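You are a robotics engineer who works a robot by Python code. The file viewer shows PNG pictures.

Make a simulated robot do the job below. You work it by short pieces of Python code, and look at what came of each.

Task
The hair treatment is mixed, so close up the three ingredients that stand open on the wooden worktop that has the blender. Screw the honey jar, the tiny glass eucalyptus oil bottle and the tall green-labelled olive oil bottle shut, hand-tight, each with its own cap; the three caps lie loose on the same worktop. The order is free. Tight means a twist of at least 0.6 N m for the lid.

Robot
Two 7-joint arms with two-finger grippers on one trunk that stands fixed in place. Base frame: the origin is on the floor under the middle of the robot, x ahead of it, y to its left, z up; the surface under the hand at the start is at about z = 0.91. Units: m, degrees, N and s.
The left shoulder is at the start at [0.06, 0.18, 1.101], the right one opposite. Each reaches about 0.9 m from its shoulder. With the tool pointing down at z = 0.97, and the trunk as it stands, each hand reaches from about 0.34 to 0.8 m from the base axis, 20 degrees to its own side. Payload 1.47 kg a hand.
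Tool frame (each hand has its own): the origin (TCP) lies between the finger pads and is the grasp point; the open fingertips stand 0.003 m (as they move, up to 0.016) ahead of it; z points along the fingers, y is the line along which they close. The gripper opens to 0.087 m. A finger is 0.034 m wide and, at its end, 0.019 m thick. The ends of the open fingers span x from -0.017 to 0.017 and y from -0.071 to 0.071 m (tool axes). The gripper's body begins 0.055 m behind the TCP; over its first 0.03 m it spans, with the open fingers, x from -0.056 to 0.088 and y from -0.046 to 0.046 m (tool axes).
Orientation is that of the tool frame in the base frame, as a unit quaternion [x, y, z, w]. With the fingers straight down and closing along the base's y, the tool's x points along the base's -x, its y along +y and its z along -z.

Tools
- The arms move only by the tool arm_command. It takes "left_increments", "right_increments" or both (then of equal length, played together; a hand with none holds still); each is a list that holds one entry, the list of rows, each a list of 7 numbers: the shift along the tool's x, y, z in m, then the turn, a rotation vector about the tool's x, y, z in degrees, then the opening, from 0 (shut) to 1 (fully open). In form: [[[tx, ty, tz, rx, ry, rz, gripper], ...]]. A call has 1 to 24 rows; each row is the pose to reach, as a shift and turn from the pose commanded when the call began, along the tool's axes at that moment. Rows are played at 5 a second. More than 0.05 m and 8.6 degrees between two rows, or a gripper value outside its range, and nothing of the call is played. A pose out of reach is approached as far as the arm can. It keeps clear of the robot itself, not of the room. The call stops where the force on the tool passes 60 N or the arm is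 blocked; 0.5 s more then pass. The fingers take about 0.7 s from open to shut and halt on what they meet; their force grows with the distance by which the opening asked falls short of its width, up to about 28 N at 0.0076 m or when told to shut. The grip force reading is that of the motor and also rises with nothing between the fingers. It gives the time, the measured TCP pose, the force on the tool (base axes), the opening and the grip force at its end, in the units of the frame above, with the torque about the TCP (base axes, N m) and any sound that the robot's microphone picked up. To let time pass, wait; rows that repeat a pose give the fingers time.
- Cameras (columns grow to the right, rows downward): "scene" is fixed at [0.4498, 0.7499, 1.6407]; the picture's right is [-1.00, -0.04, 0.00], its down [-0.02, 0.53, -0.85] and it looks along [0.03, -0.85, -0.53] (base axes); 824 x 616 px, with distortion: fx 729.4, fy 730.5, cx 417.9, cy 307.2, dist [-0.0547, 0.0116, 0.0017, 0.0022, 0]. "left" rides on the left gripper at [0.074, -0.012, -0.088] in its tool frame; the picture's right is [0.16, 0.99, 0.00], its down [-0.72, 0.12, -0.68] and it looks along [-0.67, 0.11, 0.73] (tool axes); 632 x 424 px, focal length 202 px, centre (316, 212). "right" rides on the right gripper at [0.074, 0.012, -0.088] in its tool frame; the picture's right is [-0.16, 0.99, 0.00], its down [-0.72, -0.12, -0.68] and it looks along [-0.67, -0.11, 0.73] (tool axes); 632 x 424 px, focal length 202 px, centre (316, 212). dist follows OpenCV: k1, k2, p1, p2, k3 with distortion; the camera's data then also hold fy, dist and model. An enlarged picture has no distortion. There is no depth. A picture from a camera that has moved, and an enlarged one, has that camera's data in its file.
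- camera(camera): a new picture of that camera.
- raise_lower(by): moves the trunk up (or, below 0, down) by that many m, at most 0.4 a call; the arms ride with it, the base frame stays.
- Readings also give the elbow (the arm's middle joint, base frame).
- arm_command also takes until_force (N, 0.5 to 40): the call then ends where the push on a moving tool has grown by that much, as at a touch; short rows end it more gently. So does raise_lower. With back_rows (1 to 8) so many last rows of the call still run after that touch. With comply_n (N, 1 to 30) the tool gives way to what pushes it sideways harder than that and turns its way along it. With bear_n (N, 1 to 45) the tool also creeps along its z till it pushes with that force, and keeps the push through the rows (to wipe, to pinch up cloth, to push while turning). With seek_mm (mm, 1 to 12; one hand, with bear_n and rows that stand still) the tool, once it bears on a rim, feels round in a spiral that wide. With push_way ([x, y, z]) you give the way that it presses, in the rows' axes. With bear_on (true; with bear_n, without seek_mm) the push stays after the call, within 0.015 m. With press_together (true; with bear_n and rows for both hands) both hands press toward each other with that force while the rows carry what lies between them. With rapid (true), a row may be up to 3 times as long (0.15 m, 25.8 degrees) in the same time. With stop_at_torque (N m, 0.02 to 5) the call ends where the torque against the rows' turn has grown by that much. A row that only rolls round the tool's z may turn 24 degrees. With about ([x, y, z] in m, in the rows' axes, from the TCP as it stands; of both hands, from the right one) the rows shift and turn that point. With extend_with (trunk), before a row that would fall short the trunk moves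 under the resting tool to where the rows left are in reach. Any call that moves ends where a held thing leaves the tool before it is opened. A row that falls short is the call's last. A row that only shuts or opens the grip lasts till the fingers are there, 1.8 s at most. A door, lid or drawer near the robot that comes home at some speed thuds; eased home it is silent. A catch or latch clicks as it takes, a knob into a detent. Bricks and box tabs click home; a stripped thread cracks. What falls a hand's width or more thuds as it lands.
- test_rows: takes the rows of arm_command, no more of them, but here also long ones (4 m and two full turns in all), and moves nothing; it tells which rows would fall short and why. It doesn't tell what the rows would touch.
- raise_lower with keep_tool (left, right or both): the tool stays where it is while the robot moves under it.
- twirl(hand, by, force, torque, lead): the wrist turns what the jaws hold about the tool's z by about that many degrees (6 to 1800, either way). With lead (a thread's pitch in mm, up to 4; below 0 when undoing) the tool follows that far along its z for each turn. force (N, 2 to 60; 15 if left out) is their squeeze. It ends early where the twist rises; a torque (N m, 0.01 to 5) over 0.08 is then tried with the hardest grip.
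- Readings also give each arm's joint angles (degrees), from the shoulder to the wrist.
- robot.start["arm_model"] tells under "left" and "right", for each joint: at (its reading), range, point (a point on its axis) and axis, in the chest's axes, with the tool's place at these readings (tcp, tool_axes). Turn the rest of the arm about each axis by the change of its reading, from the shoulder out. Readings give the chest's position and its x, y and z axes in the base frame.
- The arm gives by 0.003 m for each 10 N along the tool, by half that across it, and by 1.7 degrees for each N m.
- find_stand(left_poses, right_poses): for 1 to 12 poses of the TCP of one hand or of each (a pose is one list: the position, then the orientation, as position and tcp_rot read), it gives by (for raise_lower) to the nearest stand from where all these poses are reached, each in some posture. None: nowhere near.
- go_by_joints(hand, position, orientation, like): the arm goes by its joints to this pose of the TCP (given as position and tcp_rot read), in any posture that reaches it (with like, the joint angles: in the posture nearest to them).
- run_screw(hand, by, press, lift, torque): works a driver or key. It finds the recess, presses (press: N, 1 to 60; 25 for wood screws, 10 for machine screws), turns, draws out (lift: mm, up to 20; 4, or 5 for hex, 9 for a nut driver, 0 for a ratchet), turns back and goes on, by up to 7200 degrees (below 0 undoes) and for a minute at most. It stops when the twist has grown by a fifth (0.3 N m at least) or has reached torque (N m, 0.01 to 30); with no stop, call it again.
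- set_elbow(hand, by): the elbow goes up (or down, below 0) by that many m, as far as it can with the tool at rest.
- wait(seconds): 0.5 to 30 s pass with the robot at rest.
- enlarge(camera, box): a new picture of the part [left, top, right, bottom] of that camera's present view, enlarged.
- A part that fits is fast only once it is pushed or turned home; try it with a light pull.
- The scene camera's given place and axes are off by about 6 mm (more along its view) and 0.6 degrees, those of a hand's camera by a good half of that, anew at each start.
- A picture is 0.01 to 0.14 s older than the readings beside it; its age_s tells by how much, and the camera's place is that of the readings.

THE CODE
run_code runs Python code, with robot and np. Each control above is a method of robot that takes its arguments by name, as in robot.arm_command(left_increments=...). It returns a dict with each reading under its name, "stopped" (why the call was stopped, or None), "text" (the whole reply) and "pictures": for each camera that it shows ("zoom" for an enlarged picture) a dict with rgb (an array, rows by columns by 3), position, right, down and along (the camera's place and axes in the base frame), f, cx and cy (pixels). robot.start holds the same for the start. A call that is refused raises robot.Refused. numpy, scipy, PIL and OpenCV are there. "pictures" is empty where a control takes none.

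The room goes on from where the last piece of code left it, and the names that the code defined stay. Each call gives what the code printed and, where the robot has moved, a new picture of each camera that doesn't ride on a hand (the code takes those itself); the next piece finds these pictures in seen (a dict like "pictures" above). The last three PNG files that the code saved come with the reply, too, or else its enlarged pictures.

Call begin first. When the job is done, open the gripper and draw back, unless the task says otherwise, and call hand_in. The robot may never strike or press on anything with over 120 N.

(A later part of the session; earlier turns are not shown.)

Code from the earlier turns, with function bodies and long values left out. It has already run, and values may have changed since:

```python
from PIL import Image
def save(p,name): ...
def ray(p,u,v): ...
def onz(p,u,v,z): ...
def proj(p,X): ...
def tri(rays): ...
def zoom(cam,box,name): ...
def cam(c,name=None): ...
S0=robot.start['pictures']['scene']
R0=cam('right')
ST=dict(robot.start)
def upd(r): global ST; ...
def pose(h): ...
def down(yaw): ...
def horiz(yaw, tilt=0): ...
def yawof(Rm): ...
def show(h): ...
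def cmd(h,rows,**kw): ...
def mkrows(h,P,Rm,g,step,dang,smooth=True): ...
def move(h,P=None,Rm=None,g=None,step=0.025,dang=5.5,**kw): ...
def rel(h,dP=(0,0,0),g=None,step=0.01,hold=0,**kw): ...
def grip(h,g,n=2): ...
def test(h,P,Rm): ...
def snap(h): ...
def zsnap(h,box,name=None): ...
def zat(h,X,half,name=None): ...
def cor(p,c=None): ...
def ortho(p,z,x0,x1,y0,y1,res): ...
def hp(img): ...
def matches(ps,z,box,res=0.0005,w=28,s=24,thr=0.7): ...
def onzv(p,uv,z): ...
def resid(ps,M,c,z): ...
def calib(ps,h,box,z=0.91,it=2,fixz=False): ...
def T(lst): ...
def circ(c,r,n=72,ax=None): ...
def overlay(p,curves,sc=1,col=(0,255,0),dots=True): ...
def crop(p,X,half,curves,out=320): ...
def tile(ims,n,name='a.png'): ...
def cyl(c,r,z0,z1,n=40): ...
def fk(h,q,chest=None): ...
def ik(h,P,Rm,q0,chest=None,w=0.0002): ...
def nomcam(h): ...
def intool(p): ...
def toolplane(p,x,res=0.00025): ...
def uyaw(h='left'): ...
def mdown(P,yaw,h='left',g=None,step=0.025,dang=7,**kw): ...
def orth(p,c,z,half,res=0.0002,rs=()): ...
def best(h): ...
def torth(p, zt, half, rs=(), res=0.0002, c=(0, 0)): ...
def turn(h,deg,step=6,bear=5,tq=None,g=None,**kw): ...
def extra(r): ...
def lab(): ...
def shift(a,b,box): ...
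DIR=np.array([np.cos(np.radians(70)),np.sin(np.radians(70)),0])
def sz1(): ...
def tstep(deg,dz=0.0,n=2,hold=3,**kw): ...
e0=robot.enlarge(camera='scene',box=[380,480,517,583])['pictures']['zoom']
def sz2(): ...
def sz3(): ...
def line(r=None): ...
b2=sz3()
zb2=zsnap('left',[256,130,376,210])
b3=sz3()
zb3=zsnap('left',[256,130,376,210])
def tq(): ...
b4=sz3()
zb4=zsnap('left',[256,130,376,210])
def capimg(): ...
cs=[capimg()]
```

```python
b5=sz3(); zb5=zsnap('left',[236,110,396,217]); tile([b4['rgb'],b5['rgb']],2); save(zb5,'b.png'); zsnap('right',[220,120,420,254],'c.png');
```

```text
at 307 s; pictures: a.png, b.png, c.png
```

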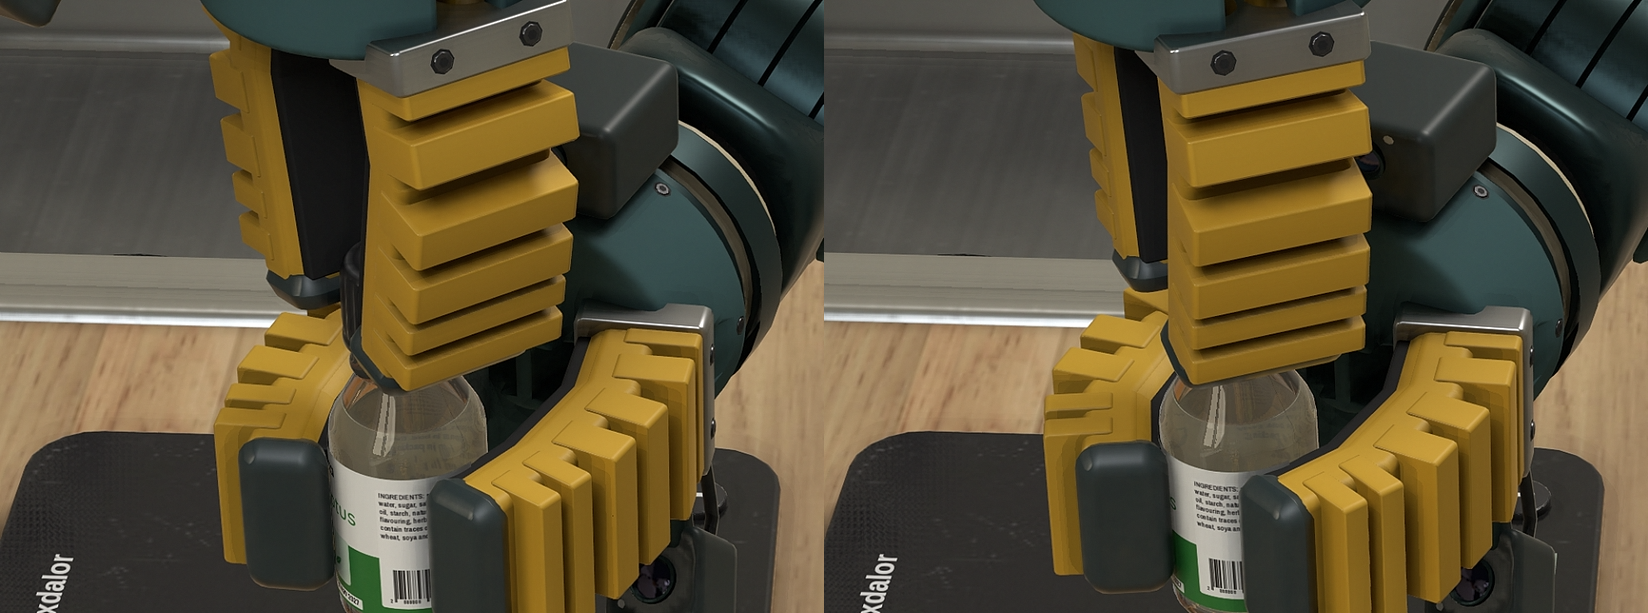

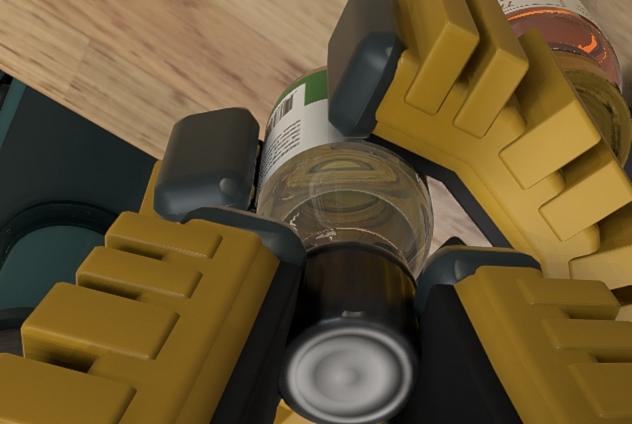

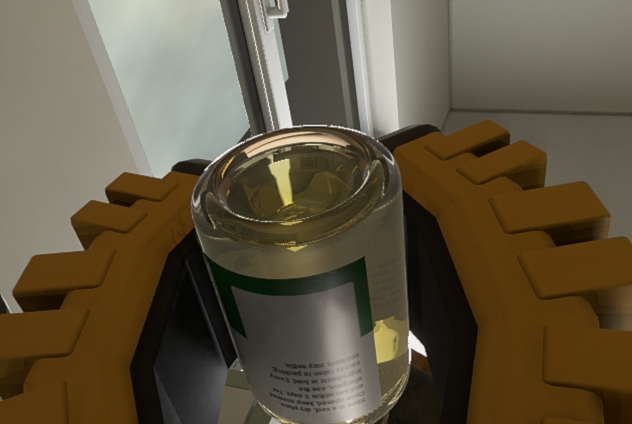

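```python
tstep(-1)
cmd('right',[[0,0,0,0,0,0,g] for g in (0.25,0.32,0.38,0.45,0.52,0.55,0.55)]); line()
turn('left',-55,step=6,bear=0); upd(robot.wait(seconds=0.5)); line()
P,Rb=best('left'); Pr,Rr=best('right'); print(P,Pr,Rr.inv().apply(P-Pr))
b=sz3(); zb=zsnap('left',[236,110,396,217],'b.png'); zr=zsnap('right',[220,120,420,254])
cv=cyl(P[:2],0.0155,P[2]-0.079,P[2]-0.034,40)
Image.fromarray(overlay(b,cv)).save('a.png'); Image.fromarray(overlay(zr,cv)).save('c.png')
```

```text
yaw -155.0 z 1.1907 LF [-3.8, -4.7, 3.8] LT [-0.2, 0.19, 0.1] RF [4.2, 3.6, -0.5] RT [-0.06, 0.06, -0.05] op 0.0117 0.0295 ry 69.6 None []
yaw -155.0 p [0.5618, 0.0198, 1.1897] LF [-0.6, 0.2, -0.7] LT [-0.02, -0.03, 0.01] RF [0.5, -0.6, -0.2] RT [0.0, -0.01, 0.0] op 0.0117 0.0519 rz 1.1301 ry 69.4 None 
yaw -100.0 p [0.5626, 0.0193, 1.1896] LF [0.0, -0.2, -0.3] LT [0.02, 0.01, 0.04] RF [0.8, -0.6, -0.3] RT [0.0, -0.01, 0.01] op 0.0112 0.0491 rz 1.13 ry 69.5 None 
[0.5625 0.0197 1.1899] [0.5655 0.0281 1.1306] [-0.0593 -0.0002 -0.009 ]
at 315 s; pictures: scene, b.png, a.png, c.png
```

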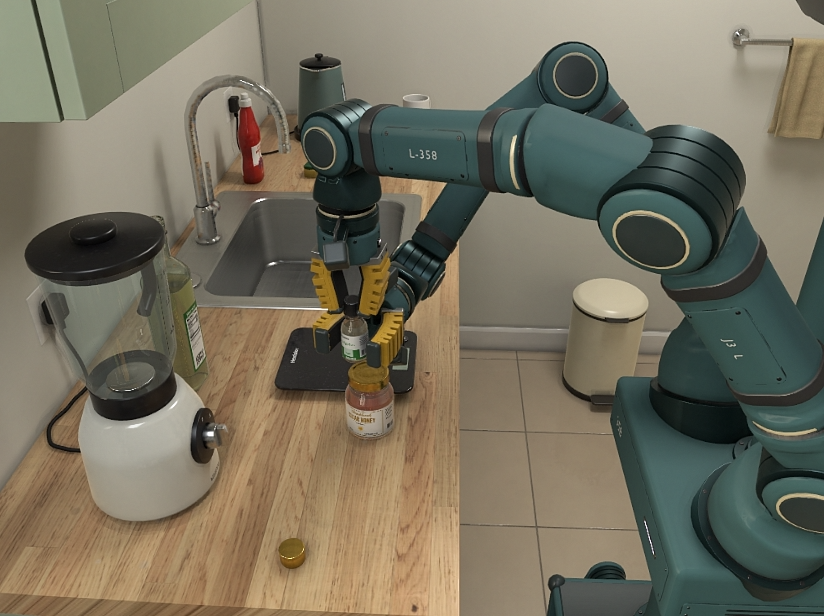

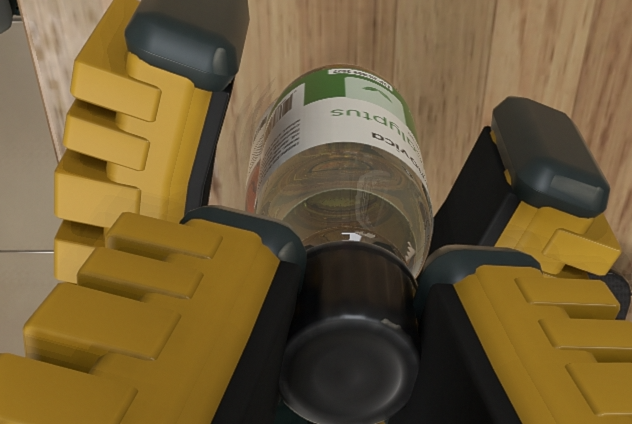

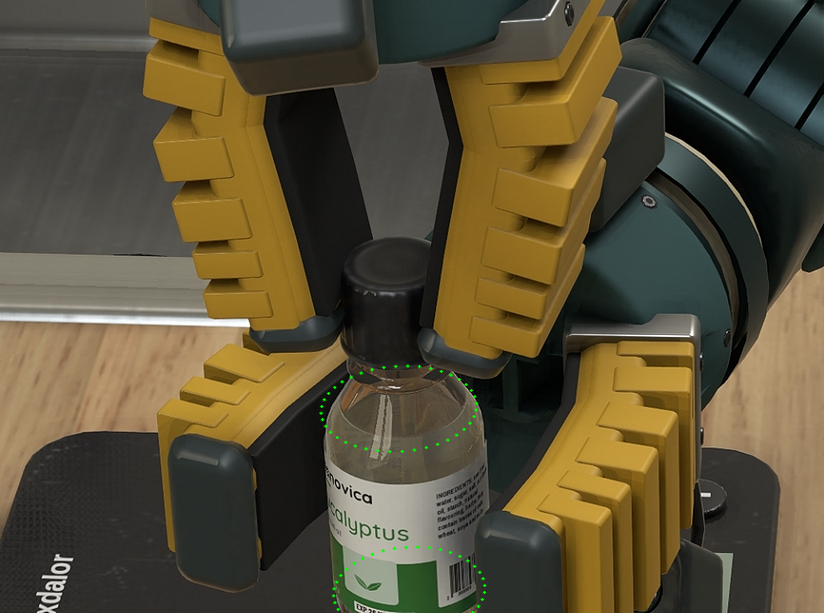

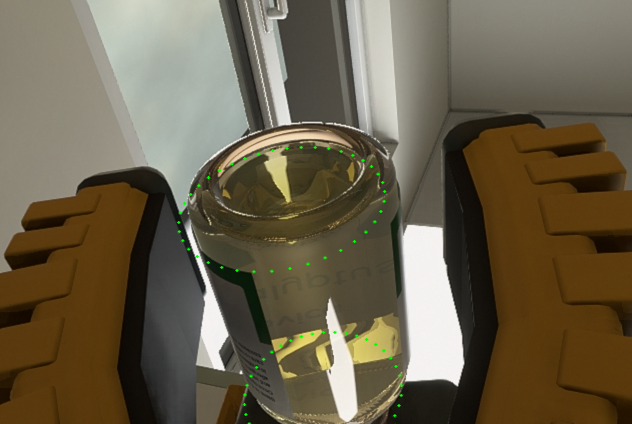

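```python
cmd('right',[[0,0,-a,0,0,0,0.55] for a in (0.004,0.009,0.014,0.014)])
cmd('right',[[0,0,0,0,0,0,g] for g in (0.48,0.42,0.38,0.35,0.32,0.29,0.25,0.2,0.1,0,0,0)]); line()
P,Rb=best('left'); Pr,Rr=best('right'); print(P,Pr,Rr.inv().apply(P-Pr))
a=sz3(); zr=zsnap('right',[220,120,420,254]); c0=capimg()
for i in range(5):
    r=tstep(2.5,n=2,hold=6)
    if tq()>0.32 or r['stopped'] or np.linalg.norm(ST['left_wrist_force'][:2])>5: break
b=sz3(); zr2=zsnap('right',[220,120,420,254]); tile([a['rgb'],b['rgb']],2); tile([zr['rgb'],zr2['rgb'],c0,capimg()],2,'b.png')
```

```text
yaw -100.2 p [0.5616, 0.0194, 1.1894] LF [0.0, 3.3, -1.1] LT [0.16, 0.0, -0.07] RF [0.1, -3.1, 0.1] RT [0.06, -0.03, 0.09] op 0.0115 0.0205 rz 1.1321 ry 69.9 None 
[0.5612 0.0201 1.1893] [0.5578 0.0094 1.1323] [-0.0569  0.0005  0.0113]
yaw -102.1 z 1.1894 LF [-1.6, 1.8, -1.3] LT [0.12, 0.07, 0.04] RF [1.7, -3.0, 0.2] RT [0.08, -0.03, -0.05] op 0.0109 0.0196 ry 69.6 None []
yaw -104.7 z 1.1893 LF [-0.7, 3.9, -1.3] LT [0.11, -0.01, 0.15] RF [-0.1, -2.6, 0.3] RT [0.05, -0.01, -0.18] op 0.0109 0.0196 ry 69.3 None []
yaw -106.8 z 1.1894 LF [-0.8, 3.9, -1.8] LT [0.16, 0.0, 0.19] RF [0.6, -3.9, -0.4] RT [0.03, 0.03, -0.21] op 0.0109 0.0196 ry 69.2 None []
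yaw -109.6 z 1.1894 LF [-1.1, 3.9, -0.9] LT [0.17, 0.01, 0.13] RF [0.9, -4.1, -0.1] RT [0.12, 0.06, -0.19] op 0.0109 0.0193 ry 69.1 None []
yaw -112.0 z 1.1893 LF [-0.2, 2.9, -0.2] LT [0.11, 0.01, 0.18] RF [-0.1, -4.3, 0.4] RT [0.1, 0.01, -0.23] op 0.0109 0.0193 ry 69.3 None []
at 329 s; pictures: scene, a.png, b.png
```

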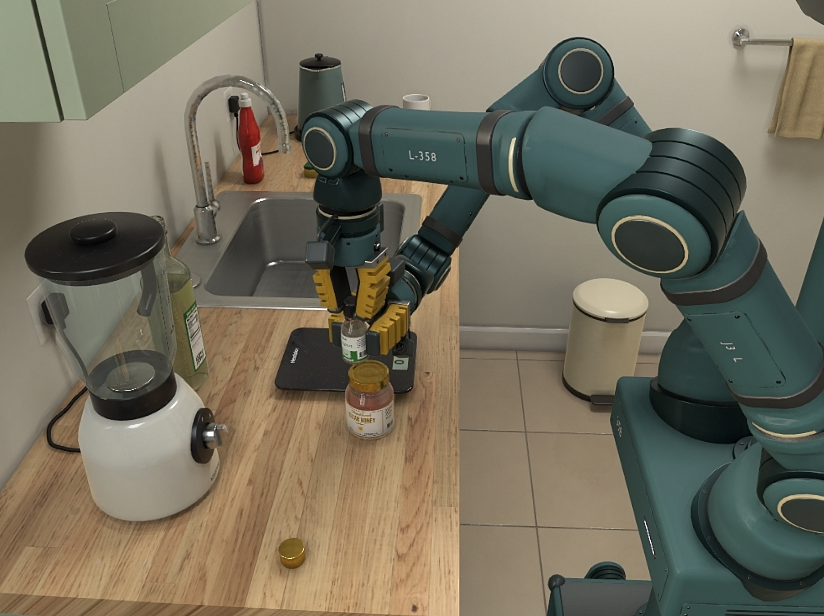

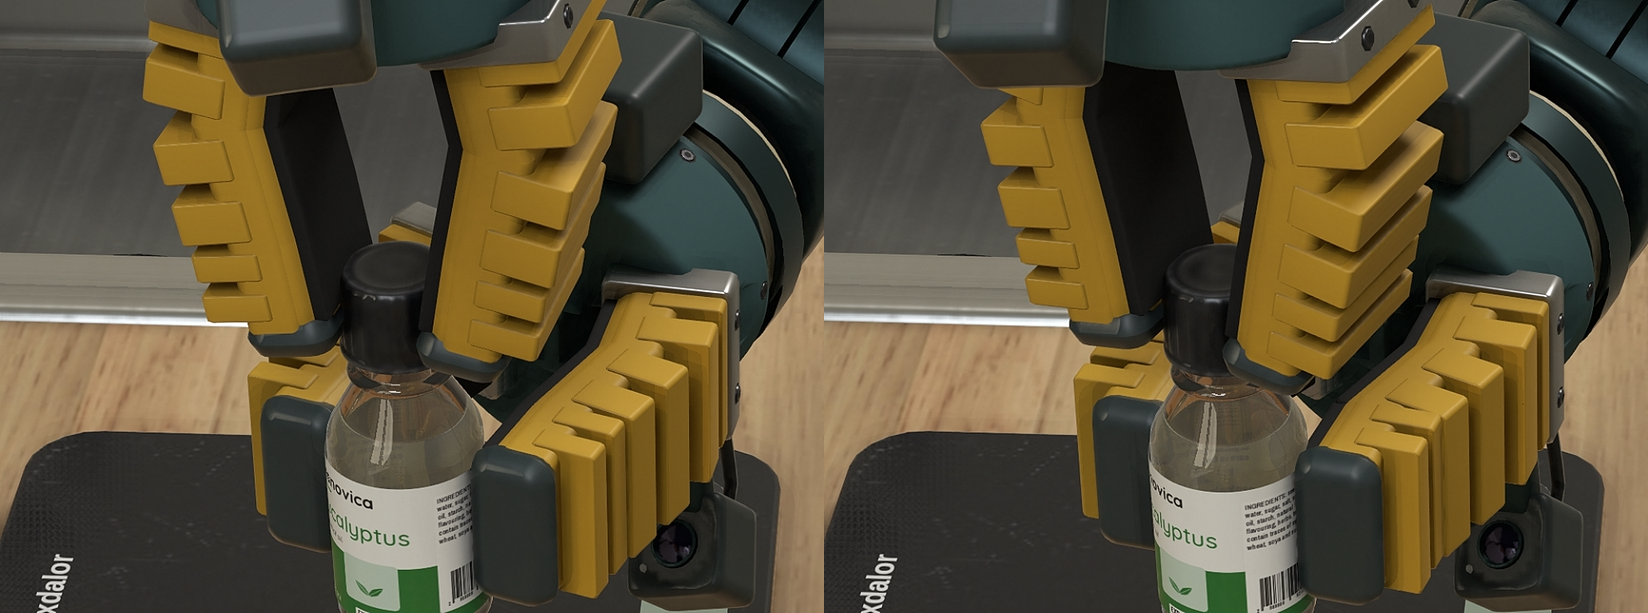

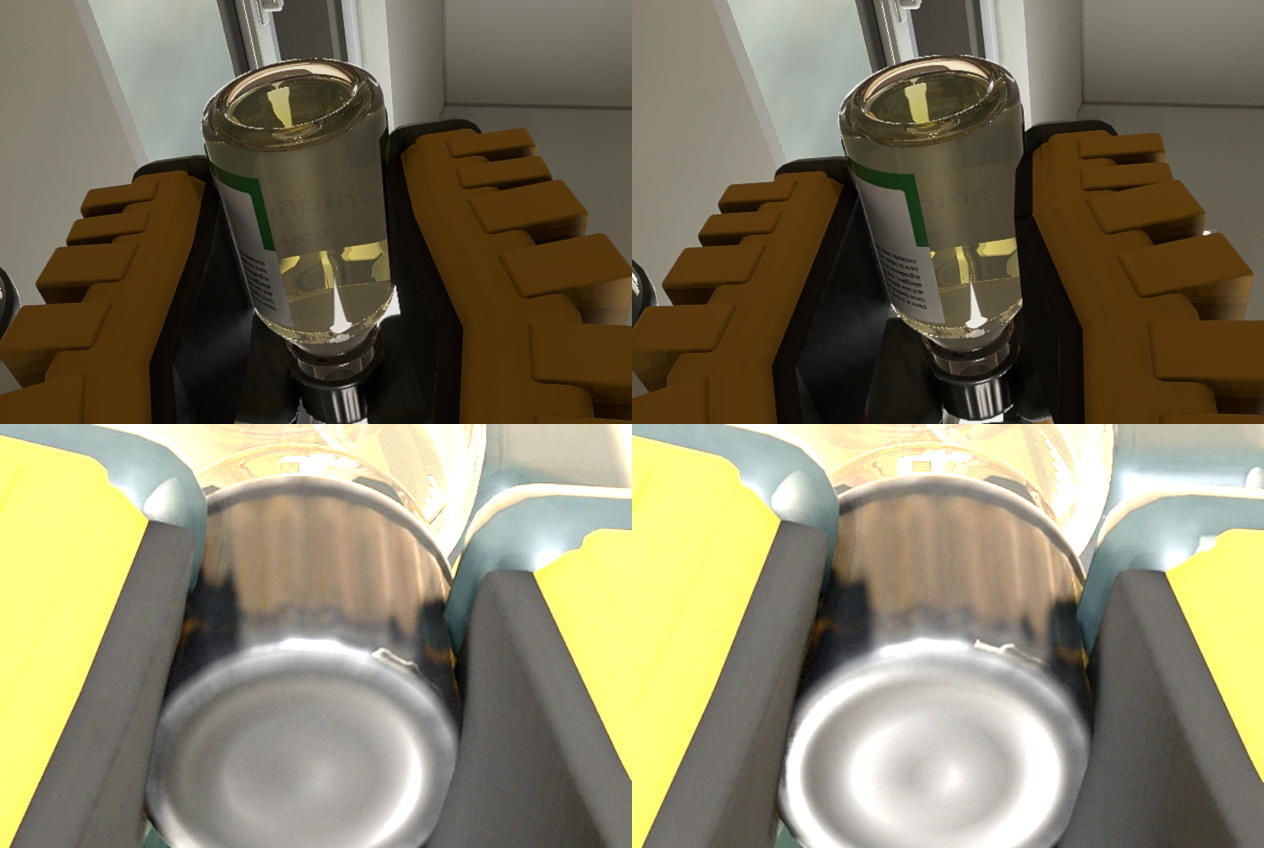

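```python
tstep(-1)
cmd('right',[[0,0,0,0,0,0,g] for g in (0.2,0.28,0.36,0.42,0.48,0.48)]); line()
turn('left',-12,step=6,bear=0); 
Pr,Rr=best('right');P,Rb=best('left'); print(P,Pr,Rr.inv().apply(P-Pr))
cmd('right',[[0,0,a,0,0,0,0.48] for a in (0.003,0.0065,0.0065)])
Pr,Rr=best('right');P,Rb=best('left'); print(P,Pr,Rr.inv().apply(P-Pr))
cmd('right',[[0,0,0,0,0,0,g] for g in (0.42,0.38,0.35,0.32,0.29,0.25,0.2,0.1,0,0,0)]); line()
P,Rb=best('left'); Pr,Rr=best('right'); print(P,Pr,Rr.inv().apply(P-Pr))
a=sz3(); zr=zsnap('right',[220,120,420,254]); c0=capimg()
for i in range(7):
    r=tstep(2.5,n=2,hold=6)
    if tq()>0.32 or r['stopped'] or np.linalg.norm(ST['left_wrist_force'][:2])>5: break
b=sz3(); zr2=zsnap('right',[220,120,420,254]); tile([a['rgb'],b['rgb']],2); tile([zr['rgb'],zr2['rgb'],c0,capimg()],2,'b.png')
```

```text
yaw -110.9 z 1.1892 LF [-0.3, 4.0, -0.3] LT [0.12, 0.0, 0.14] RF [-0.1, -3.7, -0.2] RT [0.11, 0.04, -0.19] op 0.0109 0.0187 ry 69.4 None []
yaw -111.6 p [0.5623, 0.0204, 1.1897] LF [0.5, 0.0, -0.6] LT [0.0, 0.01, -0.02] RF [0.7, -0.4, 0.4] RT [-0.02, 0.0, -0.02] op 0.0109 0.043 rz 1.1317 ry 69.4 None 
[0.5618 0.02   1.1904] [0.5579 0.0097 1.1321] [-0.0583 -0.0002  0.0111]
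[0.5619 0.0199 1.1903] [0.5601 0.017  1.1323] [-0.058  -0.0007  0.0035]
yaw -99.4 p [0.5626, 0.0207, 1.1898] LF [0.4, 3.0, -0.3] LT [0.12, 0.08, 0.09] RF [0.0, -2.6, 0.0] RT [0.05, -0.06, -0.12] op 0.0109 0.0239 rz 1.1313 ry 69.2 None 
[0.5625 0.0208 1.1897] [0.5606 0.0164 1.1317] [-0.058  -0.0001  0.005 ]
yaw -101.4 z 1.1913 LF [-0.9, 1.6, 0.0] LT [0.01, 0.03, 0.24] RF [0.8, -2.6, -0.1] RT [0.08, 0.02, -0.3] op 0.0109 0.0251 ry 68.9 None []
yaw -103.6 z 1.191 LF [0.6, 3.0, -0.4] LT [0.02, 0.03, 0.28] RF [-0.8, -3.0, 0.6] RT [0.13, 0.0, -0.32] op 0.0109 0.0274 ry 68.8 None []
yaw -106.3 z 1.191 LF [-1.1, -0.4, -0.3] LT [-0.03, 0.03, 0.26] RF [1.1, -0.1, 1.6] RT [0.06, 0.08, -0.25] op 0.0109 0.0287 ry 69.3 None []
yaw -109.1 z 1.1901 LF [-3.3, 0.7, -0.9] LT [-0.02, 0.01, 0.17] RF [3.5, 0.5, -0.2] RT [-0.02, 0.12, -0.19] op 0.0117 0.0291 ry 69.0 None []
yaw -111.4 z 1.1901 LF [-3.0, -1.4, -0.3] LT [-0.11, 0.03, 0.2] RF [1.8, 1.7, -0.6] RT [-0.04, 0.11, -0.2] op 0.0117 0.0297 ry 69.2 None []
yaw -114.1 z 1.1902 LF [-4.2, -2.3, 0.3] LT [-0.13, 0.12, 0.24] RF [2.7, 1.1, 0.0] RT [0.02, 0.1, -0.25] op 0.0106 0.0291 ry 68.9 None []
yaw -116.2 z 1.1901 LF [-3.2, -1.6, 0.0] LT [-0.09, 0.05, 0.28] RF [2.8, 2.0, 0.2] RT [0.03, 0.11, -0.26] op 0.0113 0.0286 ry 69.1 None []
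at 349 s; pictures: scene, a.png, b.png
```

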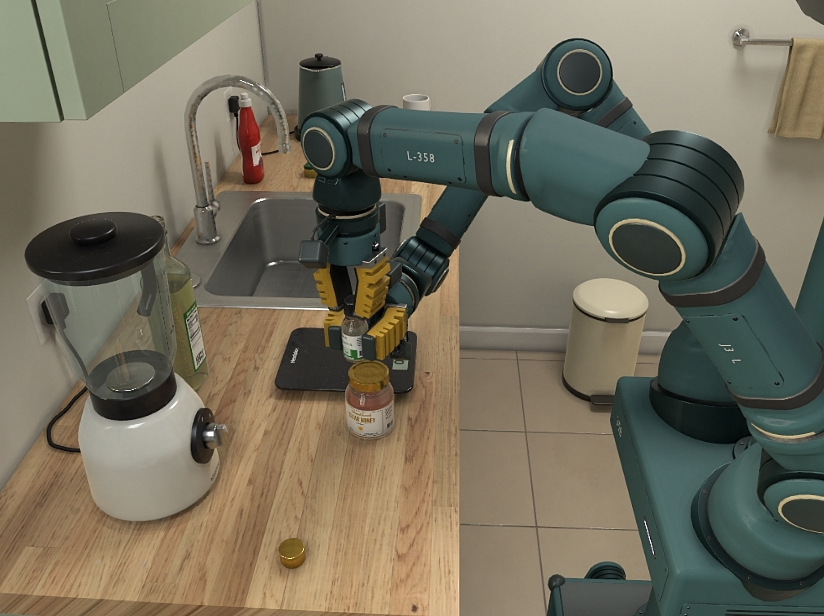

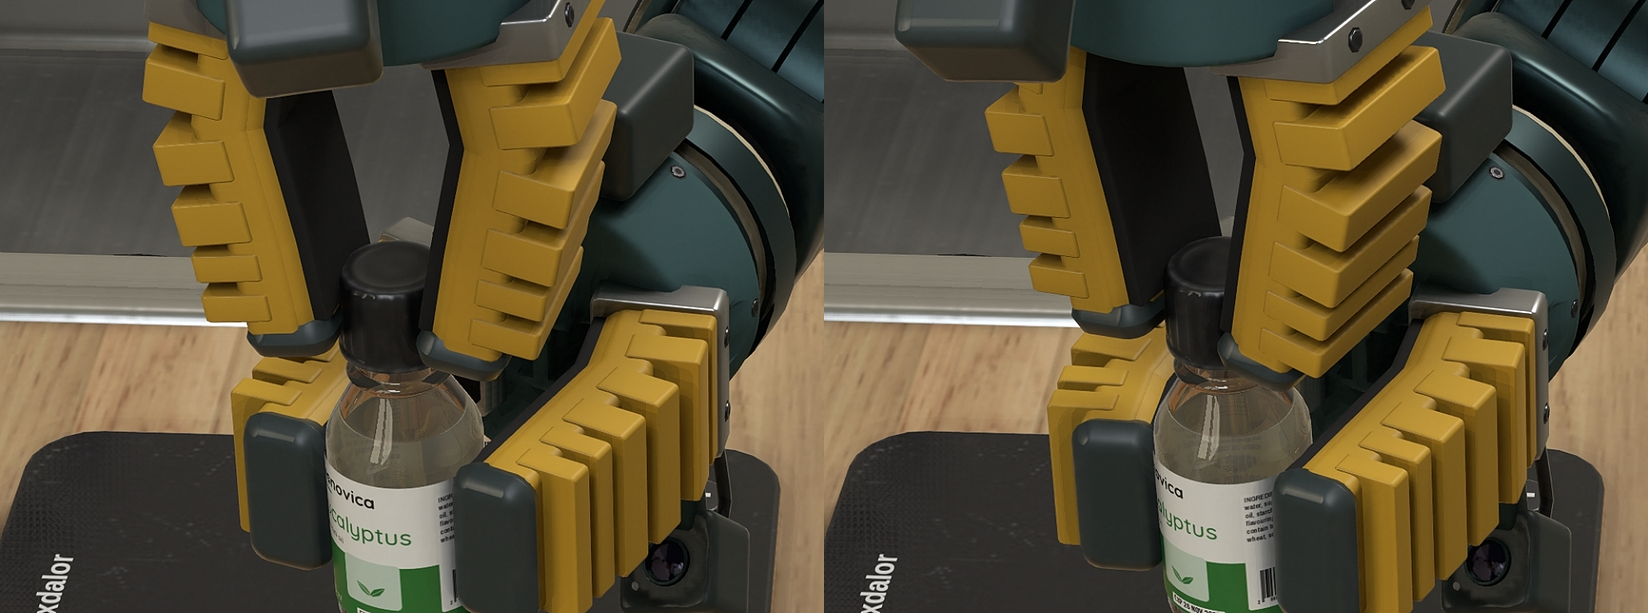

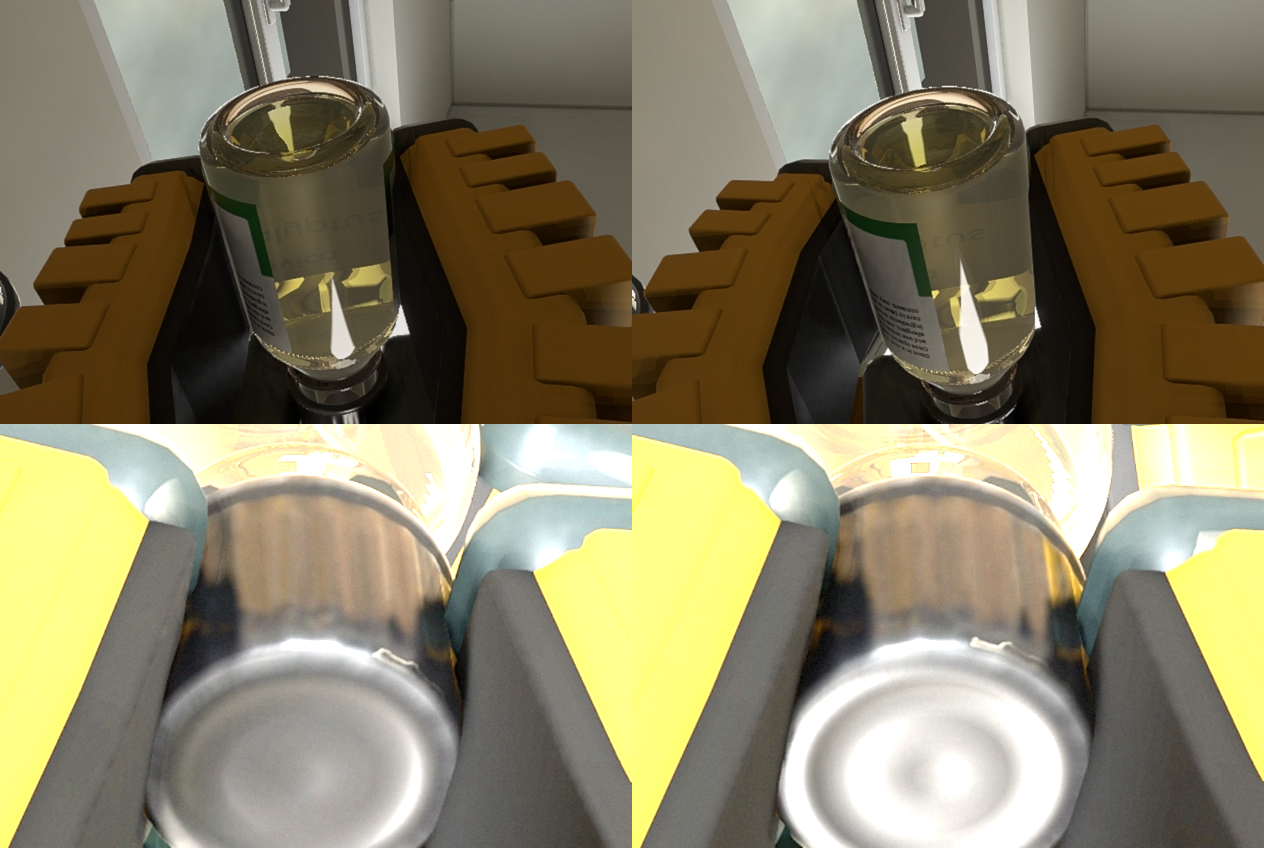

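```python
tstep(-1)
cmd('right',[[0,0,0,0,0,0,g] for g in (0.25,0.32,0.38,0.45,0.55,0.62,0.62)]); line()
rel('right',-0.08*DIR,step=0.012)
move('right',[0.56,-0.28,1.20],horiz(60),g=1.0); show('right')
EB2=np.array([0.457,0.159])
mdown([0.50,0.13,1.10],-140,step=0.015); mdown([*EB2,1.01],-150,step=0.012); upd(robot.wait(seconds=0.5)); show('left')
P,Rb=best('left')
s1=robot.enlarge(camera='scene',box=[380,480,517,583])['pictures']['zoom']
tile([e0['rgb'],overlay(s1,cyl(P[:2],0.0155,P[2]-0.078,P[2]-0.034,40))],2); zsnap('left',[236,110,396,217],'b.png');
```

```text
yaw -115.7 z 1.1902 LF [-2.9, -2.4, 0.7] LT [-0.1, 0.1, 0.27] RF [1.8, 2.0, -0.1] RT [-0.03, 0.11, -0.23] op 0.0113 0.0286 ry 69.0 None []
yaw -116.0 p [0.5624, 0.02, 1.1909] LF [0.0, -0.1, -0.5] LT [-0.01, 0.0, 0.02] RF [0.6, -0.4, 0.1] RT [0.03, 0.01, 0.03] op 0.0113 0.0556 rz 1.1334 ry 69.5 None 
right t 356.5 p [ 0.5591 -0.2792  1.2013] z [ 0.4986  0.8668 -0.0014] yaw 60.1 F [-0.1, 0.1, -0.9] T [0.05, 0.01, -0.01] open 0.0866 gf 0.0 q [28.4, 18.6, 0.4, 103.5, 76.8, 77.9, -130.6] stop None
left t 361.9 p [0.4563 0.1572 1.011 ] z [-0.0039 -0.001  -1.    ] yaw -150.1 F [-0.1, -0.1, -0.5] T [0.0, 0.02, -0.01] open 0.0115 gf 26.8 q [1.2, 20.7, 10.7, 121.0, -32.8, 47.1, -116.6] stop None
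at 362 s; pictures: scene, a.png, b.png
```

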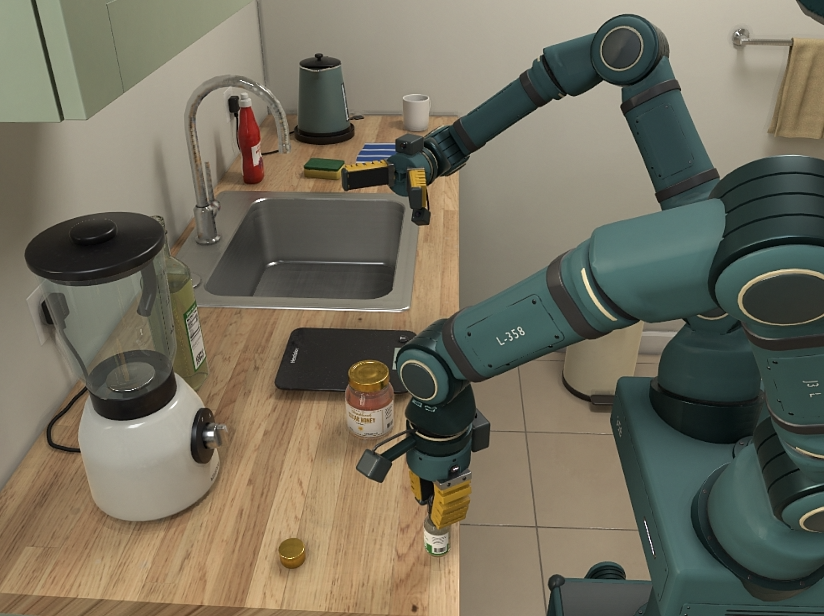

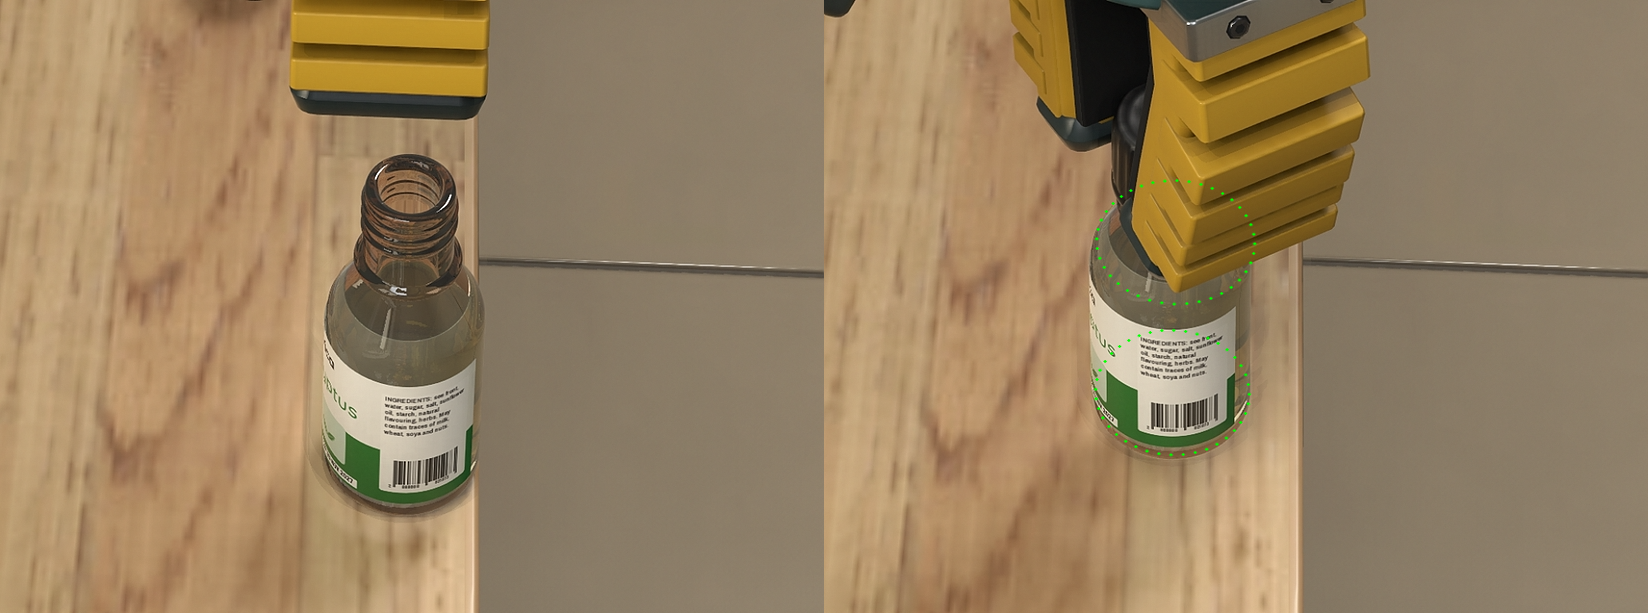

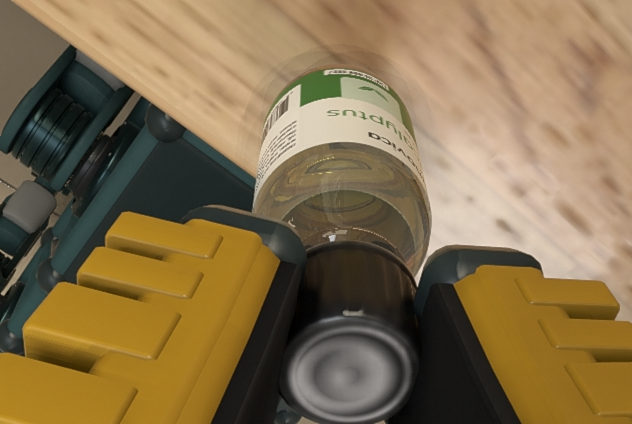

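```python
rel('left',[0,0.001,-0.012],step=0.003,hold=1)
r=rel('left',[0,0,-0.012],step=0.0008,until_force=2); show('left'); upd(robot.wait(seconds=0.5)); show('left')
if r['stopped']:
    cmd('left',[[0,0,0,0,0,0,g] for g in (0.08,0.13,0.17,0.2,0.23,0.26,0.3,0.36,0.45,0.5,0.5)]); show('left')
    zoom('scene',[380,480,517,583],'b.png')
    rel('left',[0,0,0.07],step=0.01); show('left')
zoom('scene',[380,480,517,583],'a.png');
```

```text
left t 365.0 p [0.4563 0.1582 0.9957] z [-0.0039 -0.001  -1.    ] yaw -150.1 F [-0.6, 0.2, 0.6] T [0.03, -0.02, 0.02] open 0.0115 gf 26.7 q [1.4, 22.2, 9.9, 121.7, -34.3, 45.0, -115.7] stop stopped in row 6 (left hand): the force on the tool changed by as much as was asked; the commanded pose now lies on the row's line, as far along as the tool got
left t 365.5 p [0.4564 0.1582 0.9957] z [-0.0039 -0.001  -1.    ] yaw -150.1 F [-0.8, 0.3, 0.1] T [-0.01, -0.02, -0.02] open 0.0115 gf 26.5 q [1.4, 22.2, 9.9, 121.7, -34.3, 45.0, -115.7] stop None
left t 368.9 p [0.4563 0.1581 0.9959] z [-0.0039 -0.001  -1.    ] yaw -150.1 F [0.0, -0.9, -0.2] T [0.02, 0.0, -0.01] open 0.0451 gf 4.2 q [1.4, 22.1, 10.0, 121.7, -34.2, 45.0, -115.7] stop None
left t 370.8 p [0.4568 0.1587 1.0662] z [-0.0014 -0.0024 -1.    ] yaw -150.1 F [0.0, 0.4, -0.6] T [0.03, 0.01, -0.01] open 0.0451 gf 4.3 q [1.1, 15.4, 13.2, 117.5, -28.2, 55.4, -120.3] stop None
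at 371 s; pictures: scene, b.png, a.png
```

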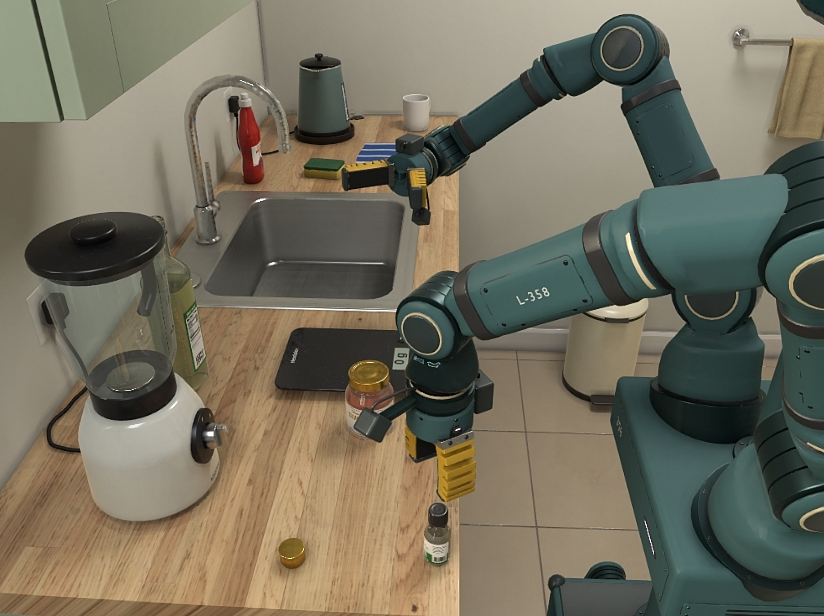

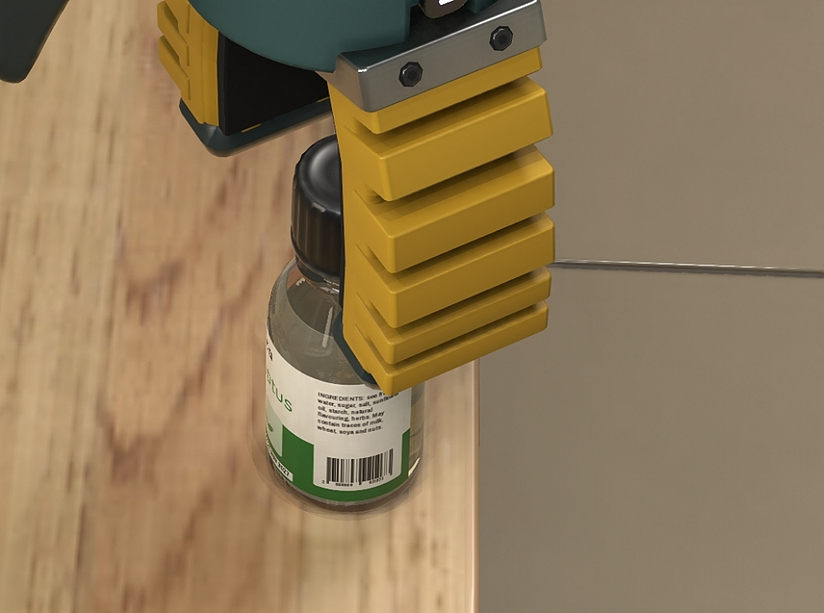

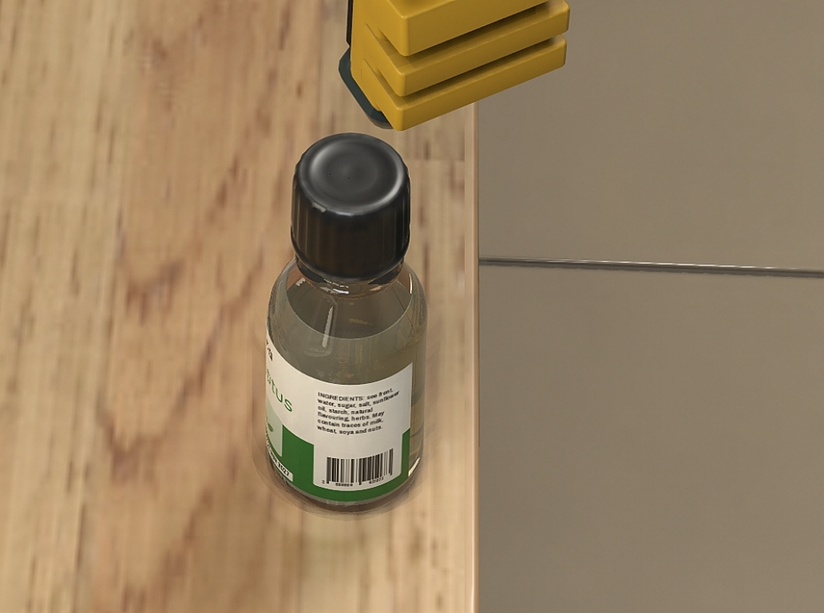

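```python
print('faucet base',onz(cor(S0),207,240,0.92),'spout',tri([ray(cor(S0),283,150),ray(R0,187,305)]))
mdown([0.52,0.12,1.15],-30)
move('right',[0.50,-0.30,1.25],down(0)); show('right')
move('right',[0.60,-0.32,1.22],horiz(0)); show('right'); print(ST['right_elbow'])
ov=[]
for P,yaw in [([0.62,0.0,1.20],-35),([0.64,-0.13,1.22],-5)]:
    mdown(P,yaw,g=1.0); upd(robot.wait(seconds=0.5)); show('left'); ov.append(snap('left'))
tile([o['rgb'] for o in ov],2); cam('right','b.png');
```

```text
faucet base [ 0.9702 -0.6474  0.92  ] spout (array([ 0.7399, -0.4441,  1.2483]), [0.04607032058800538, 0.04607032058800566])
right t 379.4 p [ 0.5005 -0.2994  1.2502] z [ 0.  0. -1.] yaw 0.1 F [-0.8, -0.3, -1.1] T [0.01, 0.02, 0.01] open 0.0866 gf 0.1 q [2.1, 10.5, 3.2, 83.9, -20.7, 86.3, 2.4] stop None
right t 383.9 p [ 0.5996 -0.3208  1.2202] z [ 1.     -0.0028  0.0042] yaw -0.2 F [0.4, -0.6, -0.2] T [-0.02, 0.0, -0.01] open 0.0866 gf 0.1 q [55.8, 9.9, 44.7, 124.5, -17.4, -41.8, -14.0] stop None
[0.1347, -0.3567, 1.4116]
left t 386.2 p [0.6204 0.0012 1.2009] z [ 0.0069  0.002  -1.    ] yaw -34.9 F [0.1, -0.2, 0.1] T [0.0, -0.02, 0.0] open 0.0873 gf 0.2 q [-24.9, 44.8, 1.6, 54.5, -19.3, 89.6, -7.1] stop None
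left t 388.3 p [ 0.6337 -0.0903  1.2137] z [-0.0022 -0.0017 -1.    ] yaw -14.0 F [-0.3, -0.3, -1.0] T [-0.02, -0.01, -0.03] open 0.0873 gf 0.1 q [-32.0, 67.9, 0.2, 12.5, -18.1, 109.8, 13.4] stop None
at 388 s; pictures: scene, a.png, b.png
```

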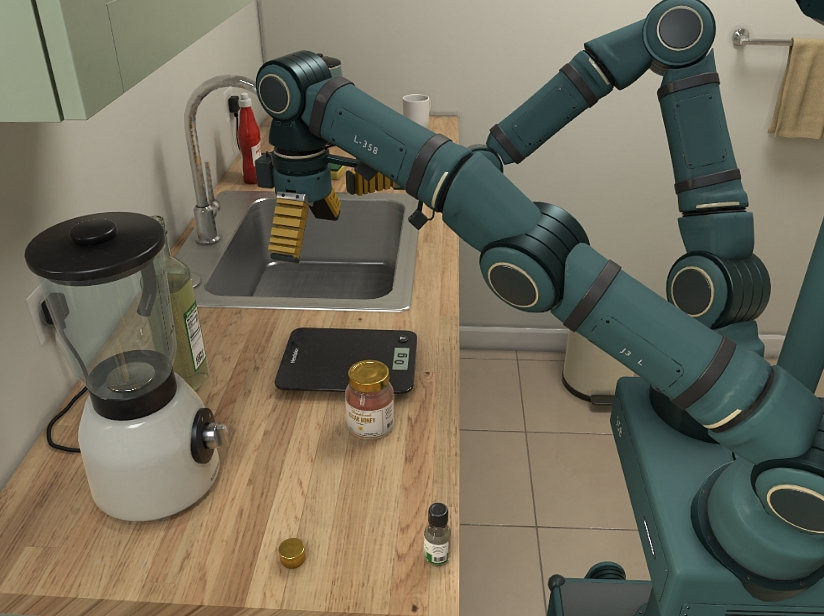

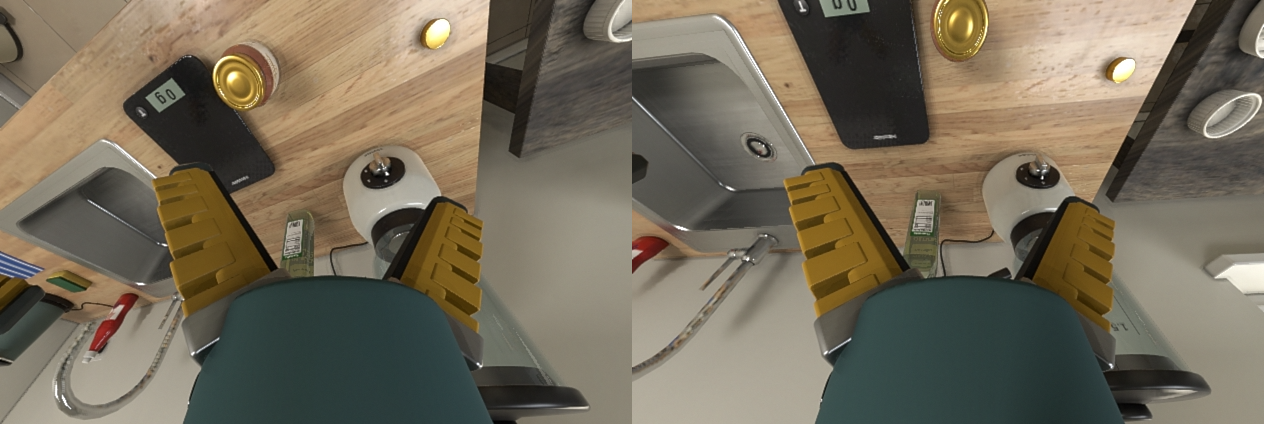

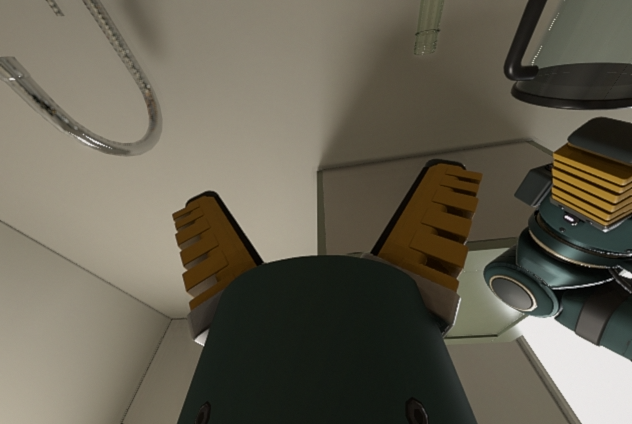

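```python
oz=[zsnap('left',[220,180,370,281])]
rz0=zsnap('right',[360,0,490,87])
rel('left',[-0.04,0.04,-0.02],step=0.015); show('left')
OB=np.array([0.86,-0.16])
for P,yaw in [([0.60,-0.02,1.16],20),([0.56,-0.10,1.20],45),([0.62,0.0,1.15],-80)]:
    mdown(P,yaw); upd(robot.wait(seconds=0.5)); show('left'); oz.append(zat('left',[*OB,1.06],125))
tile([o['rgb'] for o in oz],2); save(rz0,'b.png')
```

```text
left t 389.7 p [ 0.5913 -0.0506  1.193 ] z [-0.0022 -0.0017 -1.    ] yaw -14.0 F [0.5, 0.7, -0.7] T [0.02, -0.05, 0.01] open 0.0873 gf 0.1 q [-32.5, 44.8, -3.9, 58.6, -14.6, 87.0, 17.5] stop None
left t 391.7 p [ 0.6028 -0.02    1.1607] z [-0.0036 -0.0027 -1.    ] yaw 20.1 F [-0.7, 0.8, -0.1] T [0.01, -0.01, -0.01] open 0.0873 gf 0.0 q [-32.9, 43.8, -11.4, 64.7, -10.4, 80.7, 46.6] stop None
left t 393.3 p [ 0.5576 -0.1016  1.201 ] z [ 0.0052 -0.0022 -1.    ] yaw 44.8 F [-0.3, -0.4, -0.2] T [0.02, -0.03, 0.0] open 0.0873 gf 0.0 q [-43.9, 45.3, -15.4, 61.1, -6.2, 85.2, 77.7] stop None
left t 398.4 p [0.62   0.0005 1.1488] z [-0.0013 -0.0015 -1.    ] yaw -79.7 F [-0.3, -0.3, 0.2] T [0.01, -0.01, -0.02] open 0.0873 gf 0.0 q [-19.8, 44.9, 8.4, 62.9, -24.0, 82.7, -48.2] stop None
at 398 s; pictures: scene, a.png, b.png
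```

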